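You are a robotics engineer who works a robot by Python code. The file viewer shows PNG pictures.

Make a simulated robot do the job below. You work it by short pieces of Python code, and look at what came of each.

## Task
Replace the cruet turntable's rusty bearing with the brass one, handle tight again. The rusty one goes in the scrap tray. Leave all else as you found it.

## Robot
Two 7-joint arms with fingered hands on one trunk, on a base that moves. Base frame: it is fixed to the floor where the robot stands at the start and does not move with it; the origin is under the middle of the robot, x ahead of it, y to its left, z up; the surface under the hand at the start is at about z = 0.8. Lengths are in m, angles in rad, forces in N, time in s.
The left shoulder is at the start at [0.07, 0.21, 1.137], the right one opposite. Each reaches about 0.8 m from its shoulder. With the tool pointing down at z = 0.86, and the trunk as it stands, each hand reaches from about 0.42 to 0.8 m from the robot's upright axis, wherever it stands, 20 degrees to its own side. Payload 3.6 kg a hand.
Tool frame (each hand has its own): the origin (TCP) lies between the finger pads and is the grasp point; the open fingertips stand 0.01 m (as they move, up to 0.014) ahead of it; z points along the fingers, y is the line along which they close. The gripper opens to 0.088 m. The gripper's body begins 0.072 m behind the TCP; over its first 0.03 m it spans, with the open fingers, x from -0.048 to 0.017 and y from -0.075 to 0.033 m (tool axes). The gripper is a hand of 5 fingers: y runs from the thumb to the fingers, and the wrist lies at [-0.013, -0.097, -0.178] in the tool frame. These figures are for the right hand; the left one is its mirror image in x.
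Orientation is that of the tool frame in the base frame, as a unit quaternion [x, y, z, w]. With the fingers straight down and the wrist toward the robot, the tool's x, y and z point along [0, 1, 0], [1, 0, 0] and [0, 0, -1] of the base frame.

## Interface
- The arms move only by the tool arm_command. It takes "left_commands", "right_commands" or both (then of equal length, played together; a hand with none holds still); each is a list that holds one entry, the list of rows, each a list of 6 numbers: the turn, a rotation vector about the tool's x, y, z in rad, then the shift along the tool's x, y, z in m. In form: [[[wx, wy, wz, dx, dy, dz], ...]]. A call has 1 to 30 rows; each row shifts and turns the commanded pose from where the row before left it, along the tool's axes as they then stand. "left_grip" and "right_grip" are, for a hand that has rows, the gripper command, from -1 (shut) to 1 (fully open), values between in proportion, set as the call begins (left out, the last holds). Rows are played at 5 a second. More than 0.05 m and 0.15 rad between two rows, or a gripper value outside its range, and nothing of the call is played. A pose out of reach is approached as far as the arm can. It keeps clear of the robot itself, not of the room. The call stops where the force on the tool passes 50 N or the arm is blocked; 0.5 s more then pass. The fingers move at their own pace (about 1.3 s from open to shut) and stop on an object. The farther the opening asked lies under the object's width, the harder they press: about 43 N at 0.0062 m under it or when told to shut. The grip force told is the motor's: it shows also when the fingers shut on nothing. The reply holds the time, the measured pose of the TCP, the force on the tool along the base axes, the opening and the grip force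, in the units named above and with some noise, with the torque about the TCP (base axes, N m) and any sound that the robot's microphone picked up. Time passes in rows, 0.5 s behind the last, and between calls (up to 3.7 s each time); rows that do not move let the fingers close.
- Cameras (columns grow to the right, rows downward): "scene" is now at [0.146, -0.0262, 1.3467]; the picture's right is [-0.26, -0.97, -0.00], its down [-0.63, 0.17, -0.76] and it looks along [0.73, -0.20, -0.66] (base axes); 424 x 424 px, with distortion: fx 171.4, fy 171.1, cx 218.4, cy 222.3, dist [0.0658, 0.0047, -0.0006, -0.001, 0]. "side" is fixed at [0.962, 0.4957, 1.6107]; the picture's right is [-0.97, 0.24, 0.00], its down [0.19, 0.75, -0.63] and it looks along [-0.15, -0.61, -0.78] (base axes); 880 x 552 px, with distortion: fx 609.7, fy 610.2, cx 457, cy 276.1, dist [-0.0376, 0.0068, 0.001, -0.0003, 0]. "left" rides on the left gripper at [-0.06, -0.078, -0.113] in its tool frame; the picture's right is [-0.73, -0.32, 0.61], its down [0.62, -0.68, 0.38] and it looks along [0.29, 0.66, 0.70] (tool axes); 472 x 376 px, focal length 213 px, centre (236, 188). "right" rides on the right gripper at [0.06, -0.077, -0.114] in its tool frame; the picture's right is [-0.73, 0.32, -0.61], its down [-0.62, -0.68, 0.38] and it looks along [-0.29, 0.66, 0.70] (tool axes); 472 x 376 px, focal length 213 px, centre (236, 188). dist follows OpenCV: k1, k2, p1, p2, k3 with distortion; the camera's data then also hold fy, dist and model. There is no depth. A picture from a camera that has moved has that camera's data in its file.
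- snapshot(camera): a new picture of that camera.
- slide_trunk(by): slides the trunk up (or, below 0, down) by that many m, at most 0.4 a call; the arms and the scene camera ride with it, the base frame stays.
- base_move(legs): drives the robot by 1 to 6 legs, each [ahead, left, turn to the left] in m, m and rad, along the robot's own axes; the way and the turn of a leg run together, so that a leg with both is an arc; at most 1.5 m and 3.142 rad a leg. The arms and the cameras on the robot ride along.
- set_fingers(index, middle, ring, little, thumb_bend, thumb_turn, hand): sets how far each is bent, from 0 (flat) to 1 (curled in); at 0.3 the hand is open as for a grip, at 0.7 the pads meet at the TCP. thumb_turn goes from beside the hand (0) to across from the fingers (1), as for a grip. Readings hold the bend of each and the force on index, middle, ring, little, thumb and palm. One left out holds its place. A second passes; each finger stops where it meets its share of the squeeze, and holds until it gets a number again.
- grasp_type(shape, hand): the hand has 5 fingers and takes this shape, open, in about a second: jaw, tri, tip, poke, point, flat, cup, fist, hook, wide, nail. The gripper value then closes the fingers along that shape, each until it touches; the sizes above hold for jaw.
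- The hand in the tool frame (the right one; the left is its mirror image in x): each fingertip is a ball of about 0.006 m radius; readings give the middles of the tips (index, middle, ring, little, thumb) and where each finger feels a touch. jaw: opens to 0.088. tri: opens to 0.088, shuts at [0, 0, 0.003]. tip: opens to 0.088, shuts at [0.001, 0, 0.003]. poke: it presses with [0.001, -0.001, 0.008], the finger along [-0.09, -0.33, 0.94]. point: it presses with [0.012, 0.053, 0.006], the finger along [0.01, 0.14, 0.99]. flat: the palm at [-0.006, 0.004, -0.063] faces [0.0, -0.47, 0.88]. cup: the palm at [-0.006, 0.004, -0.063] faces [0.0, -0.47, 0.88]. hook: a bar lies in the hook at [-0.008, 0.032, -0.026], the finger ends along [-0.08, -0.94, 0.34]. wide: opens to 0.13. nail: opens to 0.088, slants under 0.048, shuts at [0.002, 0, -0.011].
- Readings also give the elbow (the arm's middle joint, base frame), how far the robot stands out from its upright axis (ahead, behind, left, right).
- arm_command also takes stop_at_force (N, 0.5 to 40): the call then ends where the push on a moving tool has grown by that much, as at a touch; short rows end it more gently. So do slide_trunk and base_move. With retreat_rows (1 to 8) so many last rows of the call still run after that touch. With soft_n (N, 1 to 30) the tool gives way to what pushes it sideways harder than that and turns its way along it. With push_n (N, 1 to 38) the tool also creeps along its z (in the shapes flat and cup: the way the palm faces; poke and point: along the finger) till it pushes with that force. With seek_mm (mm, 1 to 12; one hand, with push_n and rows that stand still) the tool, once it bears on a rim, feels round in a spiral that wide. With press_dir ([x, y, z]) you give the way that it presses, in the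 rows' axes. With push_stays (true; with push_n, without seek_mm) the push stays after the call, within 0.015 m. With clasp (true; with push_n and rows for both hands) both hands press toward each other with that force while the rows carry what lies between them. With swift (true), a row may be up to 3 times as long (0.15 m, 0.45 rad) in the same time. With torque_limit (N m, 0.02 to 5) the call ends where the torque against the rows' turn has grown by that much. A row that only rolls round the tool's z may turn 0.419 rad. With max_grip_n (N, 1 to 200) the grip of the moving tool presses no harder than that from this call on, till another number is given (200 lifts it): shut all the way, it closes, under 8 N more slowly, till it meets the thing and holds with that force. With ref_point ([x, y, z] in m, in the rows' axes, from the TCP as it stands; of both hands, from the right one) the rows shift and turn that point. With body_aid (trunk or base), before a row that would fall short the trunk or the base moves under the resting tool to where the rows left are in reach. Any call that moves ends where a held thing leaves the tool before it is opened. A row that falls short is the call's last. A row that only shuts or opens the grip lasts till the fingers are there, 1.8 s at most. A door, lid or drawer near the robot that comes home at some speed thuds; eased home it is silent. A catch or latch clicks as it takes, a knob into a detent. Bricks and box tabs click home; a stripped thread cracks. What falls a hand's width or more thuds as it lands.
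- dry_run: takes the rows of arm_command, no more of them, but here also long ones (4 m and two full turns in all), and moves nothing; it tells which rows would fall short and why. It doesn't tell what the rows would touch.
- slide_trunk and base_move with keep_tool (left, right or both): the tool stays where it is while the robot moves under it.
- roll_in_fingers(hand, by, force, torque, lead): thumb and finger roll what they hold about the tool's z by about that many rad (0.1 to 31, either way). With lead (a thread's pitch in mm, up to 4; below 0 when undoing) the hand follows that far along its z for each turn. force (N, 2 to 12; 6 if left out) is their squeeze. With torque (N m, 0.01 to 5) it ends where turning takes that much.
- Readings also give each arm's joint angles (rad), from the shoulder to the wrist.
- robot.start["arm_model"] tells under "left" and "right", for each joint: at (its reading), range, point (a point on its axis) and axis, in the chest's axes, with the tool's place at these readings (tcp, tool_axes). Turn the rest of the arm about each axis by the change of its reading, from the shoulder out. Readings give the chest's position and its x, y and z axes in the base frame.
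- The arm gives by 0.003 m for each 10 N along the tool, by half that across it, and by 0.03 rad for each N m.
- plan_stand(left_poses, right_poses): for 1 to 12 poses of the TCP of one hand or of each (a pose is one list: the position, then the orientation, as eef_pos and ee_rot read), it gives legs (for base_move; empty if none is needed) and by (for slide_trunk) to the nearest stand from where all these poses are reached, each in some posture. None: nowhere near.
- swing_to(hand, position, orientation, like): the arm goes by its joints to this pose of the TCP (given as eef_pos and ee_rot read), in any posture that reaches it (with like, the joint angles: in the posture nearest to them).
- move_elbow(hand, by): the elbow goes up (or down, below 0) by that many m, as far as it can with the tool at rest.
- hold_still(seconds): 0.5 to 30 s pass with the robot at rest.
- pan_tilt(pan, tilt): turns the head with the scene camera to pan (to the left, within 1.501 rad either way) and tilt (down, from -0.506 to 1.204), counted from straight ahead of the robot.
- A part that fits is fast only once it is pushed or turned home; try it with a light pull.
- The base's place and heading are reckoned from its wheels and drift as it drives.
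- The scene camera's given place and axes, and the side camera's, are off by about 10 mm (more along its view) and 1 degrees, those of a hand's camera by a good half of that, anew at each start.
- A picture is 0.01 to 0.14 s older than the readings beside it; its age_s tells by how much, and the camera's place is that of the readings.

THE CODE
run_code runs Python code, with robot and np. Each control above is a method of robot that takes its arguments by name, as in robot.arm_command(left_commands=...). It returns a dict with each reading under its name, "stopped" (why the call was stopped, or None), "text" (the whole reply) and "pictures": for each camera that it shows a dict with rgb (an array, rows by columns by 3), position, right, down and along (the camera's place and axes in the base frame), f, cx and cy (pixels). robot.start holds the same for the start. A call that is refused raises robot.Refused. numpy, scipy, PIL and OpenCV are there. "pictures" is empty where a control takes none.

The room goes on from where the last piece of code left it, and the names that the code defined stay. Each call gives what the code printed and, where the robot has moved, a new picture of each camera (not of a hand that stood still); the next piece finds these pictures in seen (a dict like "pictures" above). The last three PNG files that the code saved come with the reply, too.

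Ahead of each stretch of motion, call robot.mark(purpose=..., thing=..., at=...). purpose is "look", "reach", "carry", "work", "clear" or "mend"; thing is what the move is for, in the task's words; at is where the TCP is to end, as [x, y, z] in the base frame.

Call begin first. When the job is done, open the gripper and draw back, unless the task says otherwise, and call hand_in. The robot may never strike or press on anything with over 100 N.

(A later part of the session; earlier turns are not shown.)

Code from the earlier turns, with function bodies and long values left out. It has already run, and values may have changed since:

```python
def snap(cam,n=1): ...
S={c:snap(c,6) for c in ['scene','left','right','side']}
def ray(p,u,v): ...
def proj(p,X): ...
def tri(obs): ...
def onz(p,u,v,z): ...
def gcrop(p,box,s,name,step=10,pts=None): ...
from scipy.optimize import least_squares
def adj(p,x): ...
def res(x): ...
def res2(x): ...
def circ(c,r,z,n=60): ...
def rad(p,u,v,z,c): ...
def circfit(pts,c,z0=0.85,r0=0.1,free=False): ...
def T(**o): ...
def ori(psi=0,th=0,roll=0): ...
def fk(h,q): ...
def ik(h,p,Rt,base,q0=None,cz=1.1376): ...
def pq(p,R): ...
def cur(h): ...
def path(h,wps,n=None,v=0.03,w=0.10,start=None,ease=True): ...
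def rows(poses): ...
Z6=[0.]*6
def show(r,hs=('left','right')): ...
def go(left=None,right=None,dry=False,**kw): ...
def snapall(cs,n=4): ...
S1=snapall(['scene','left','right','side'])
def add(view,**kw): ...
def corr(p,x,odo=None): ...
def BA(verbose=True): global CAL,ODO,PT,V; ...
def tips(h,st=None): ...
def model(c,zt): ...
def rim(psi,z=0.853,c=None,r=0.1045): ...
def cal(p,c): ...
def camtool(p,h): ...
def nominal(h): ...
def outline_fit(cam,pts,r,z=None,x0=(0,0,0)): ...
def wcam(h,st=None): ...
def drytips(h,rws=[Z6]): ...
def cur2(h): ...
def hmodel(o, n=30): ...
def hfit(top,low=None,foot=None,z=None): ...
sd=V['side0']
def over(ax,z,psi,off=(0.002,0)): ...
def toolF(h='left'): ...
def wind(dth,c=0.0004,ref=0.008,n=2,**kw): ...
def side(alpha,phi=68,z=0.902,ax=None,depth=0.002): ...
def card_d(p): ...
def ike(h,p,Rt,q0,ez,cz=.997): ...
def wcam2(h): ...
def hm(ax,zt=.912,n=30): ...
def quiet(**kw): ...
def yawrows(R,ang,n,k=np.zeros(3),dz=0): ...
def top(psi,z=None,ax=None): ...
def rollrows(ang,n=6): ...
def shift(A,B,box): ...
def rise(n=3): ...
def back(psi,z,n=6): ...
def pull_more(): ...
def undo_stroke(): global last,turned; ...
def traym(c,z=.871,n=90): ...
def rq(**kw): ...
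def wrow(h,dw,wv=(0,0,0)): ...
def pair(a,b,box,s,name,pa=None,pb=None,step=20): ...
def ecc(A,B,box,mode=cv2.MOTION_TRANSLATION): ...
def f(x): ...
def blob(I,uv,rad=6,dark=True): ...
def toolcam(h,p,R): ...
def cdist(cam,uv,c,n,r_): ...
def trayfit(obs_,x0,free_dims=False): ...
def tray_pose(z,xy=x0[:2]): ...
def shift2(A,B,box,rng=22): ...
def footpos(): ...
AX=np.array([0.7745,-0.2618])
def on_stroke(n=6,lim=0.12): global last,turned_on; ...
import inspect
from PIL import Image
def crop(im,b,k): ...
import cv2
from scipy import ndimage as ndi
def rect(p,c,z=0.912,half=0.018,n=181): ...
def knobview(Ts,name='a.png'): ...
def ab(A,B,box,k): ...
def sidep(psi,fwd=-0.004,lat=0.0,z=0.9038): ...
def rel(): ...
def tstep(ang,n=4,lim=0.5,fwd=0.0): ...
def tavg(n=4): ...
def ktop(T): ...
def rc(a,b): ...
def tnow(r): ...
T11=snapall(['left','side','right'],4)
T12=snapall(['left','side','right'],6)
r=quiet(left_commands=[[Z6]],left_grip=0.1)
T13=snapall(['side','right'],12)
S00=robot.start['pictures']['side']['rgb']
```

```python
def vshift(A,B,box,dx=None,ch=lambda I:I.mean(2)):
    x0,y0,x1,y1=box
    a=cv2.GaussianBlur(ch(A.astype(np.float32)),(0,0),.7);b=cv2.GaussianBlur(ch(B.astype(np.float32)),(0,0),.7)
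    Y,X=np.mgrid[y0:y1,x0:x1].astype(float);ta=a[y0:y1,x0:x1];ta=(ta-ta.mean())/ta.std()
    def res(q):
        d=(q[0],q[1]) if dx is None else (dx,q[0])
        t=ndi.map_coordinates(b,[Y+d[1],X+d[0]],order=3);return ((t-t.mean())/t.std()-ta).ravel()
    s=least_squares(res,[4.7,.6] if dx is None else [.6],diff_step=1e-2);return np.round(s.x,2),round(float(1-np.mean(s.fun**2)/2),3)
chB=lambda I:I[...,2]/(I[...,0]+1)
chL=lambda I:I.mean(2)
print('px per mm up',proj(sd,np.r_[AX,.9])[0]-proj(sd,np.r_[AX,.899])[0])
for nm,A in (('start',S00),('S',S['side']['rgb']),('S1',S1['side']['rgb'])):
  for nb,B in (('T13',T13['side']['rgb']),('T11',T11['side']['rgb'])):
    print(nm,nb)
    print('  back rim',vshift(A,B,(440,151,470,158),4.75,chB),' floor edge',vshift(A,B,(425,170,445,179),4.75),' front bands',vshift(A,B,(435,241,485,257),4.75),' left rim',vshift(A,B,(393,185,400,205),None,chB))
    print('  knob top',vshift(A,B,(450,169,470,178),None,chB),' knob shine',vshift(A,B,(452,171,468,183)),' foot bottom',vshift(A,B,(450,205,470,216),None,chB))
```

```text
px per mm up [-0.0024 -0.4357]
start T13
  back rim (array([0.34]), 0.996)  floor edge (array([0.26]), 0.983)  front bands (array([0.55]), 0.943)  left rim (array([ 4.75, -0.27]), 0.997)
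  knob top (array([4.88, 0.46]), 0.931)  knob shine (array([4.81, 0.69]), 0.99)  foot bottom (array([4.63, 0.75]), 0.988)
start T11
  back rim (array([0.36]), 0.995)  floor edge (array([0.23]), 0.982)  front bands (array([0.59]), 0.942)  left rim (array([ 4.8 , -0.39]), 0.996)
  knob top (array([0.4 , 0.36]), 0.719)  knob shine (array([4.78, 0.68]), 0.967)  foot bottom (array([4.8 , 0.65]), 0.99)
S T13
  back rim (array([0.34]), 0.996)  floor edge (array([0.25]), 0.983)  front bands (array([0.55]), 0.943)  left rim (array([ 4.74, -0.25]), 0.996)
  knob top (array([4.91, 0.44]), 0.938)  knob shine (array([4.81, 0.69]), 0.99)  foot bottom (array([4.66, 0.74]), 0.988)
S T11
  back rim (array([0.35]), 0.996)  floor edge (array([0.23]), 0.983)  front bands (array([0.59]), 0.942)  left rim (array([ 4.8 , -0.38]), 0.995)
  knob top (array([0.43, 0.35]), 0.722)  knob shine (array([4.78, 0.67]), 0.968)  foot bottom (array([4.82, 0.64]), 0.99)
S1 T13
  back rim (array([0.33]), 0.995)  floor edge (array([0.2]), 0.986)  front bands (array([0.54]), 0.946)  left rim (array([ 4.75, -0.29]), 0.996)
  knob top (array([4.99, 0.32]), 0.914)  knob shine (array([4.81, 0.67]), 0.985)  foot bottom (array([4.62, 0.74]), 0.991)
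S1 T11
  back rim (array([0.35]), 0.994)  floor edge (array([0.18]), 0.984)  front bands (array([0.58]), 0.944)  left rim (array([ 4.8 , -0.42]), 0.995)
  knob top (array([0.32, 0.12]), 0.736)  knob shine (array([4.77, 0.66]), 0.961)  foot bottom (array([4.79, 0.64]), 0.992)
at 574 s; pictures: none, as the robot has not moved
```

```python
pl,Rl=cur2('left');pr,Rr=cur2('right')
L=path('left',[(pl-Rl[:,2]*0.03+[0,0,.005],Rl),([0.62,-0.18,1.0],ori(15,0,-45))],n=12,start=(pl,Rl))
Rp=path('right',[(pr+[-.015,-.012,.03],Rr),([0.59,-0.41,1.0],Rr)],n=12,start=(pr,Rr))
d=go(left=L,right=Rp,dry=True)
if 'every row is in reach' in d['text']:
    robot.mark(purpose='clear',thing='handle',at=[0.62,-0.18,1.0])
    r=go(left=L,right=Rp,left_grip=1,right_grip=1)
```

```text
every row is in reach
left fingertips at the last pose, as now bent (base frame): [[0.649, -0.173, 0.997], [0.608, -0.147, 1.022], [0.602, -0.133, 1.017], [0.598, -0.124, 1.014], [0.59, -0.188, 0.997]]
right fingertips at the last pose, as now bent (base frame): [[0.606, -0.39, 1.006], [0.615, -0.401, 1.006], [0.623, -0.412, 1.009], [0.629, -0.423, 1.019], [0.57, -0.424, 0.988]]
t 576.6 stopped: None
  left [0.6196, -0.1767, 0.9976] psi,th,roll [ 14.6   0.3 -45.4] F [-0.5, -0.7, -0.3] T [0.02, 0.02, 0.04] open 0.0854 grip 0.1 [0.0, 0.1, 0.1, 0.1, 0.0, 0.1]
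  right [0.5885, -0.4075, 1.0019] psi,th,roll [38.2 20.1 -0.1] F [0.7, 0.7, -0.3] T [0.01, -0.04, -0.03] open 0.0816 grip 0.2 [0.0, 0.0, 0.1, 0.1, 0.0, 0.0]
  * left joints allow a turn about the tool's z of [0.698, -1.92]
  * right joints allow a turn about the tool's z of [0.0, -1.745]
at 577 s; pictures: scene, right, left, side
```

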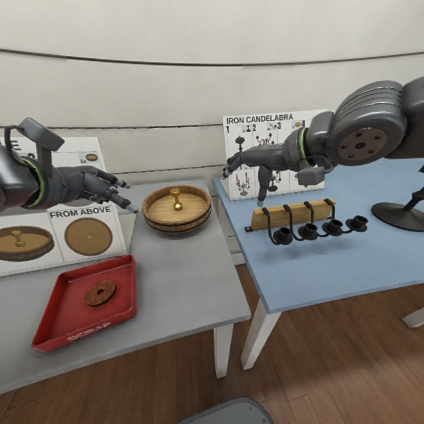

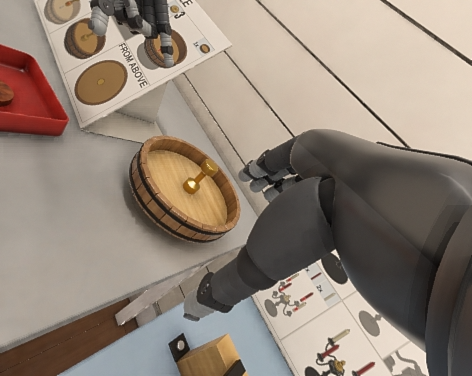

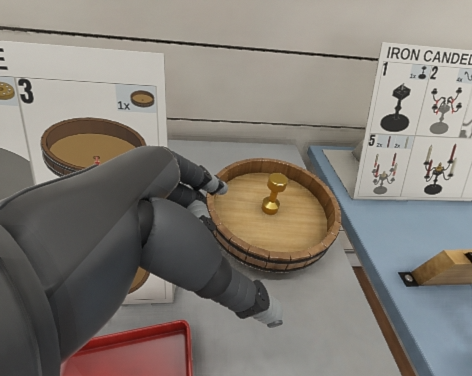

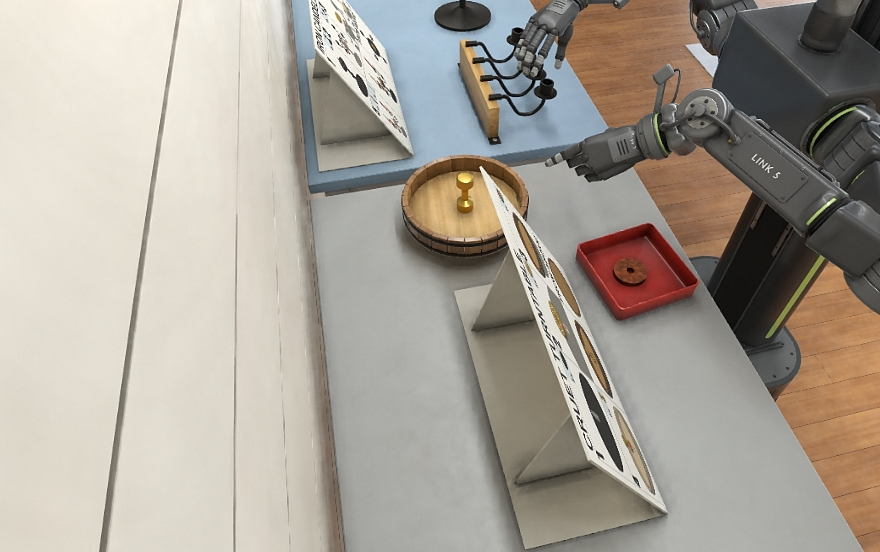

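```python
TE=snapall(['side'],8)
Image.fromarray(ab(S00,TE['side']['rgb'],(290,0,720,552),1)).resize((1935,828),Image.BICUBIC).save('a.png')
Image.fromarray(np.hstack([crop(S00,(390,140,540,270),6),crop(TE['side']['rgb'],(390,140,540,270),6)])).save('b.png')
B=TE['side']['rgb']
print('back rim',vshift(S00,B,(440,151,470,158),4.75,chB),'front',vshift(S00,B,(435,241,485,257),4.75),'handle',vshift(S00,B,(450,169,470,216),None,chB))
```

```text
back rim (array([0.38]), 0.996) front (array([0.59]), 0.939) handle (array([4.75, 0.76]), 0.993)
at 581 s; pictures: a.png, b.png
```

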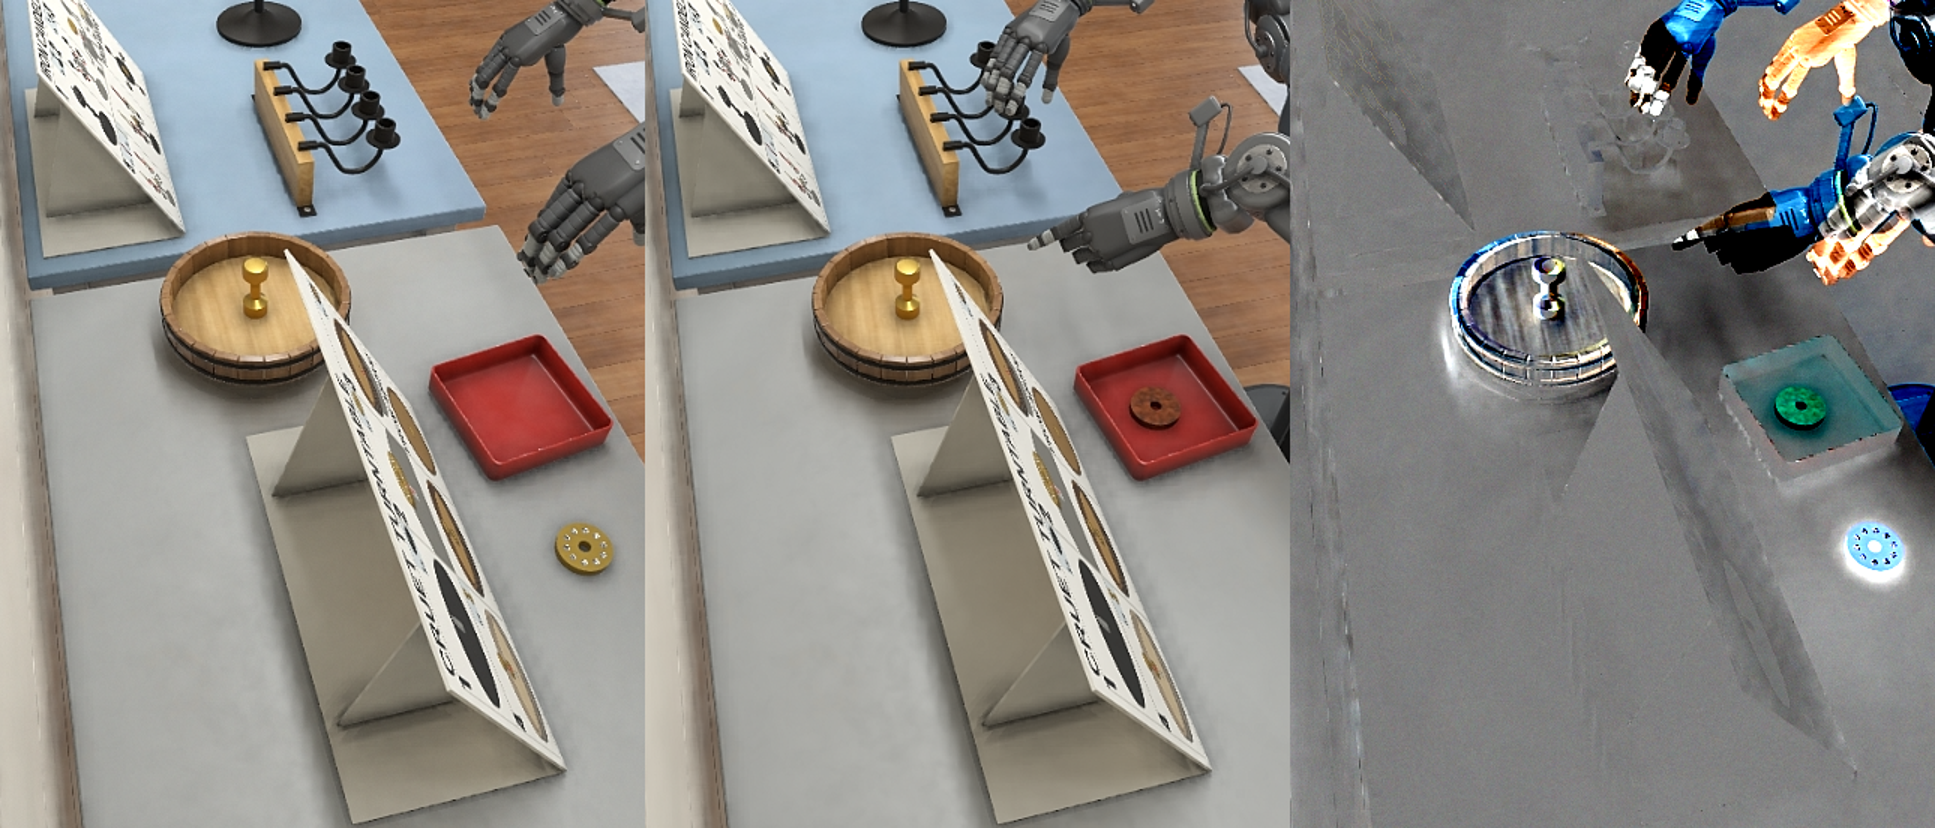

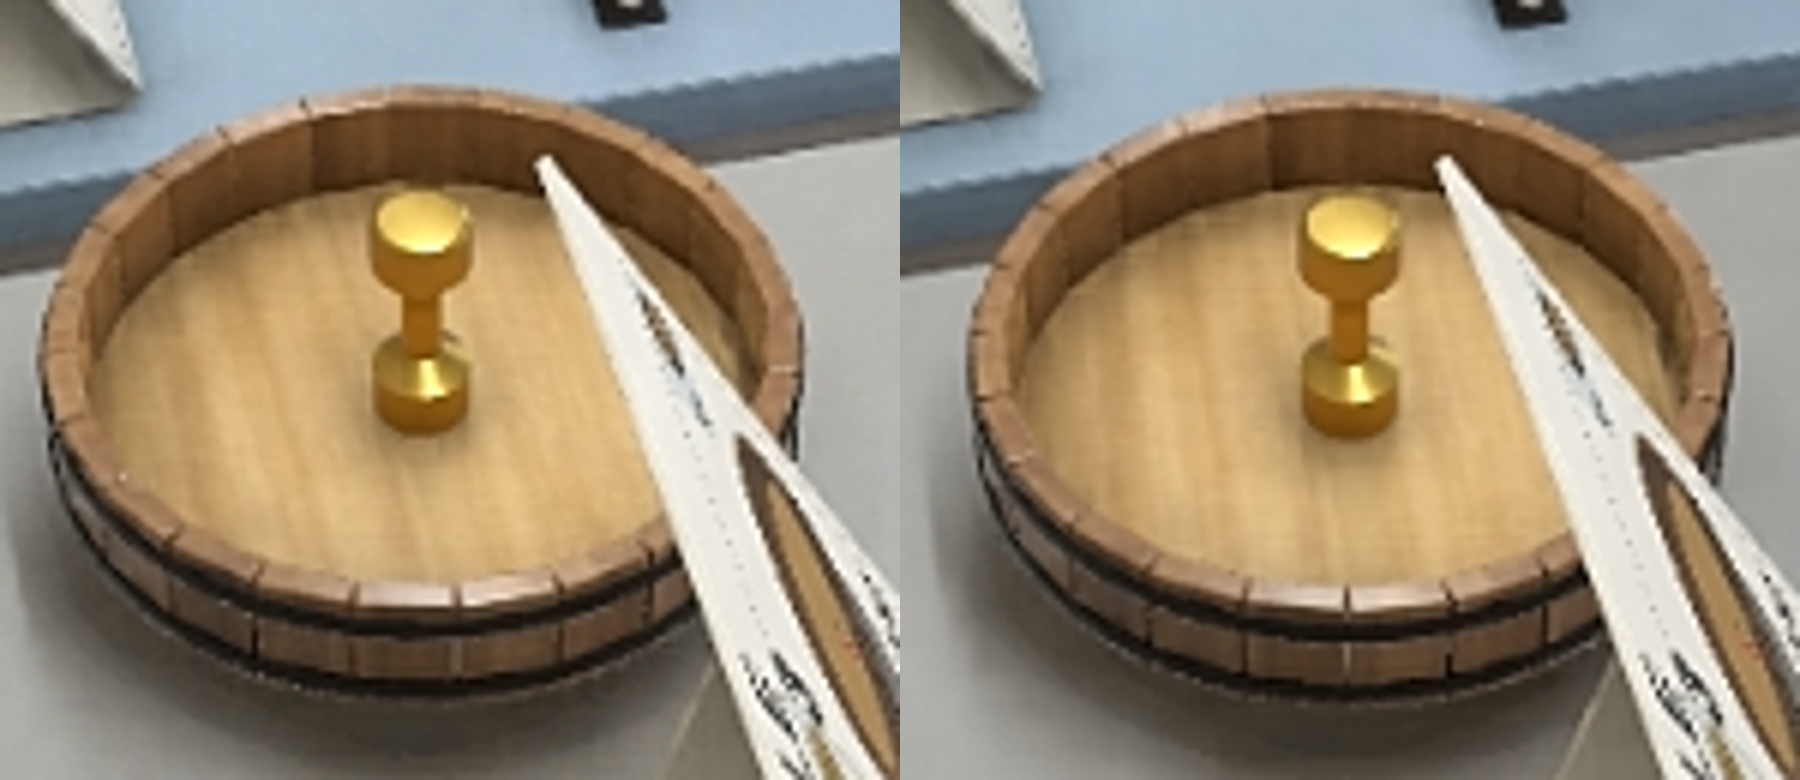

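Request:
hand_in()

```text
Handed in.
```

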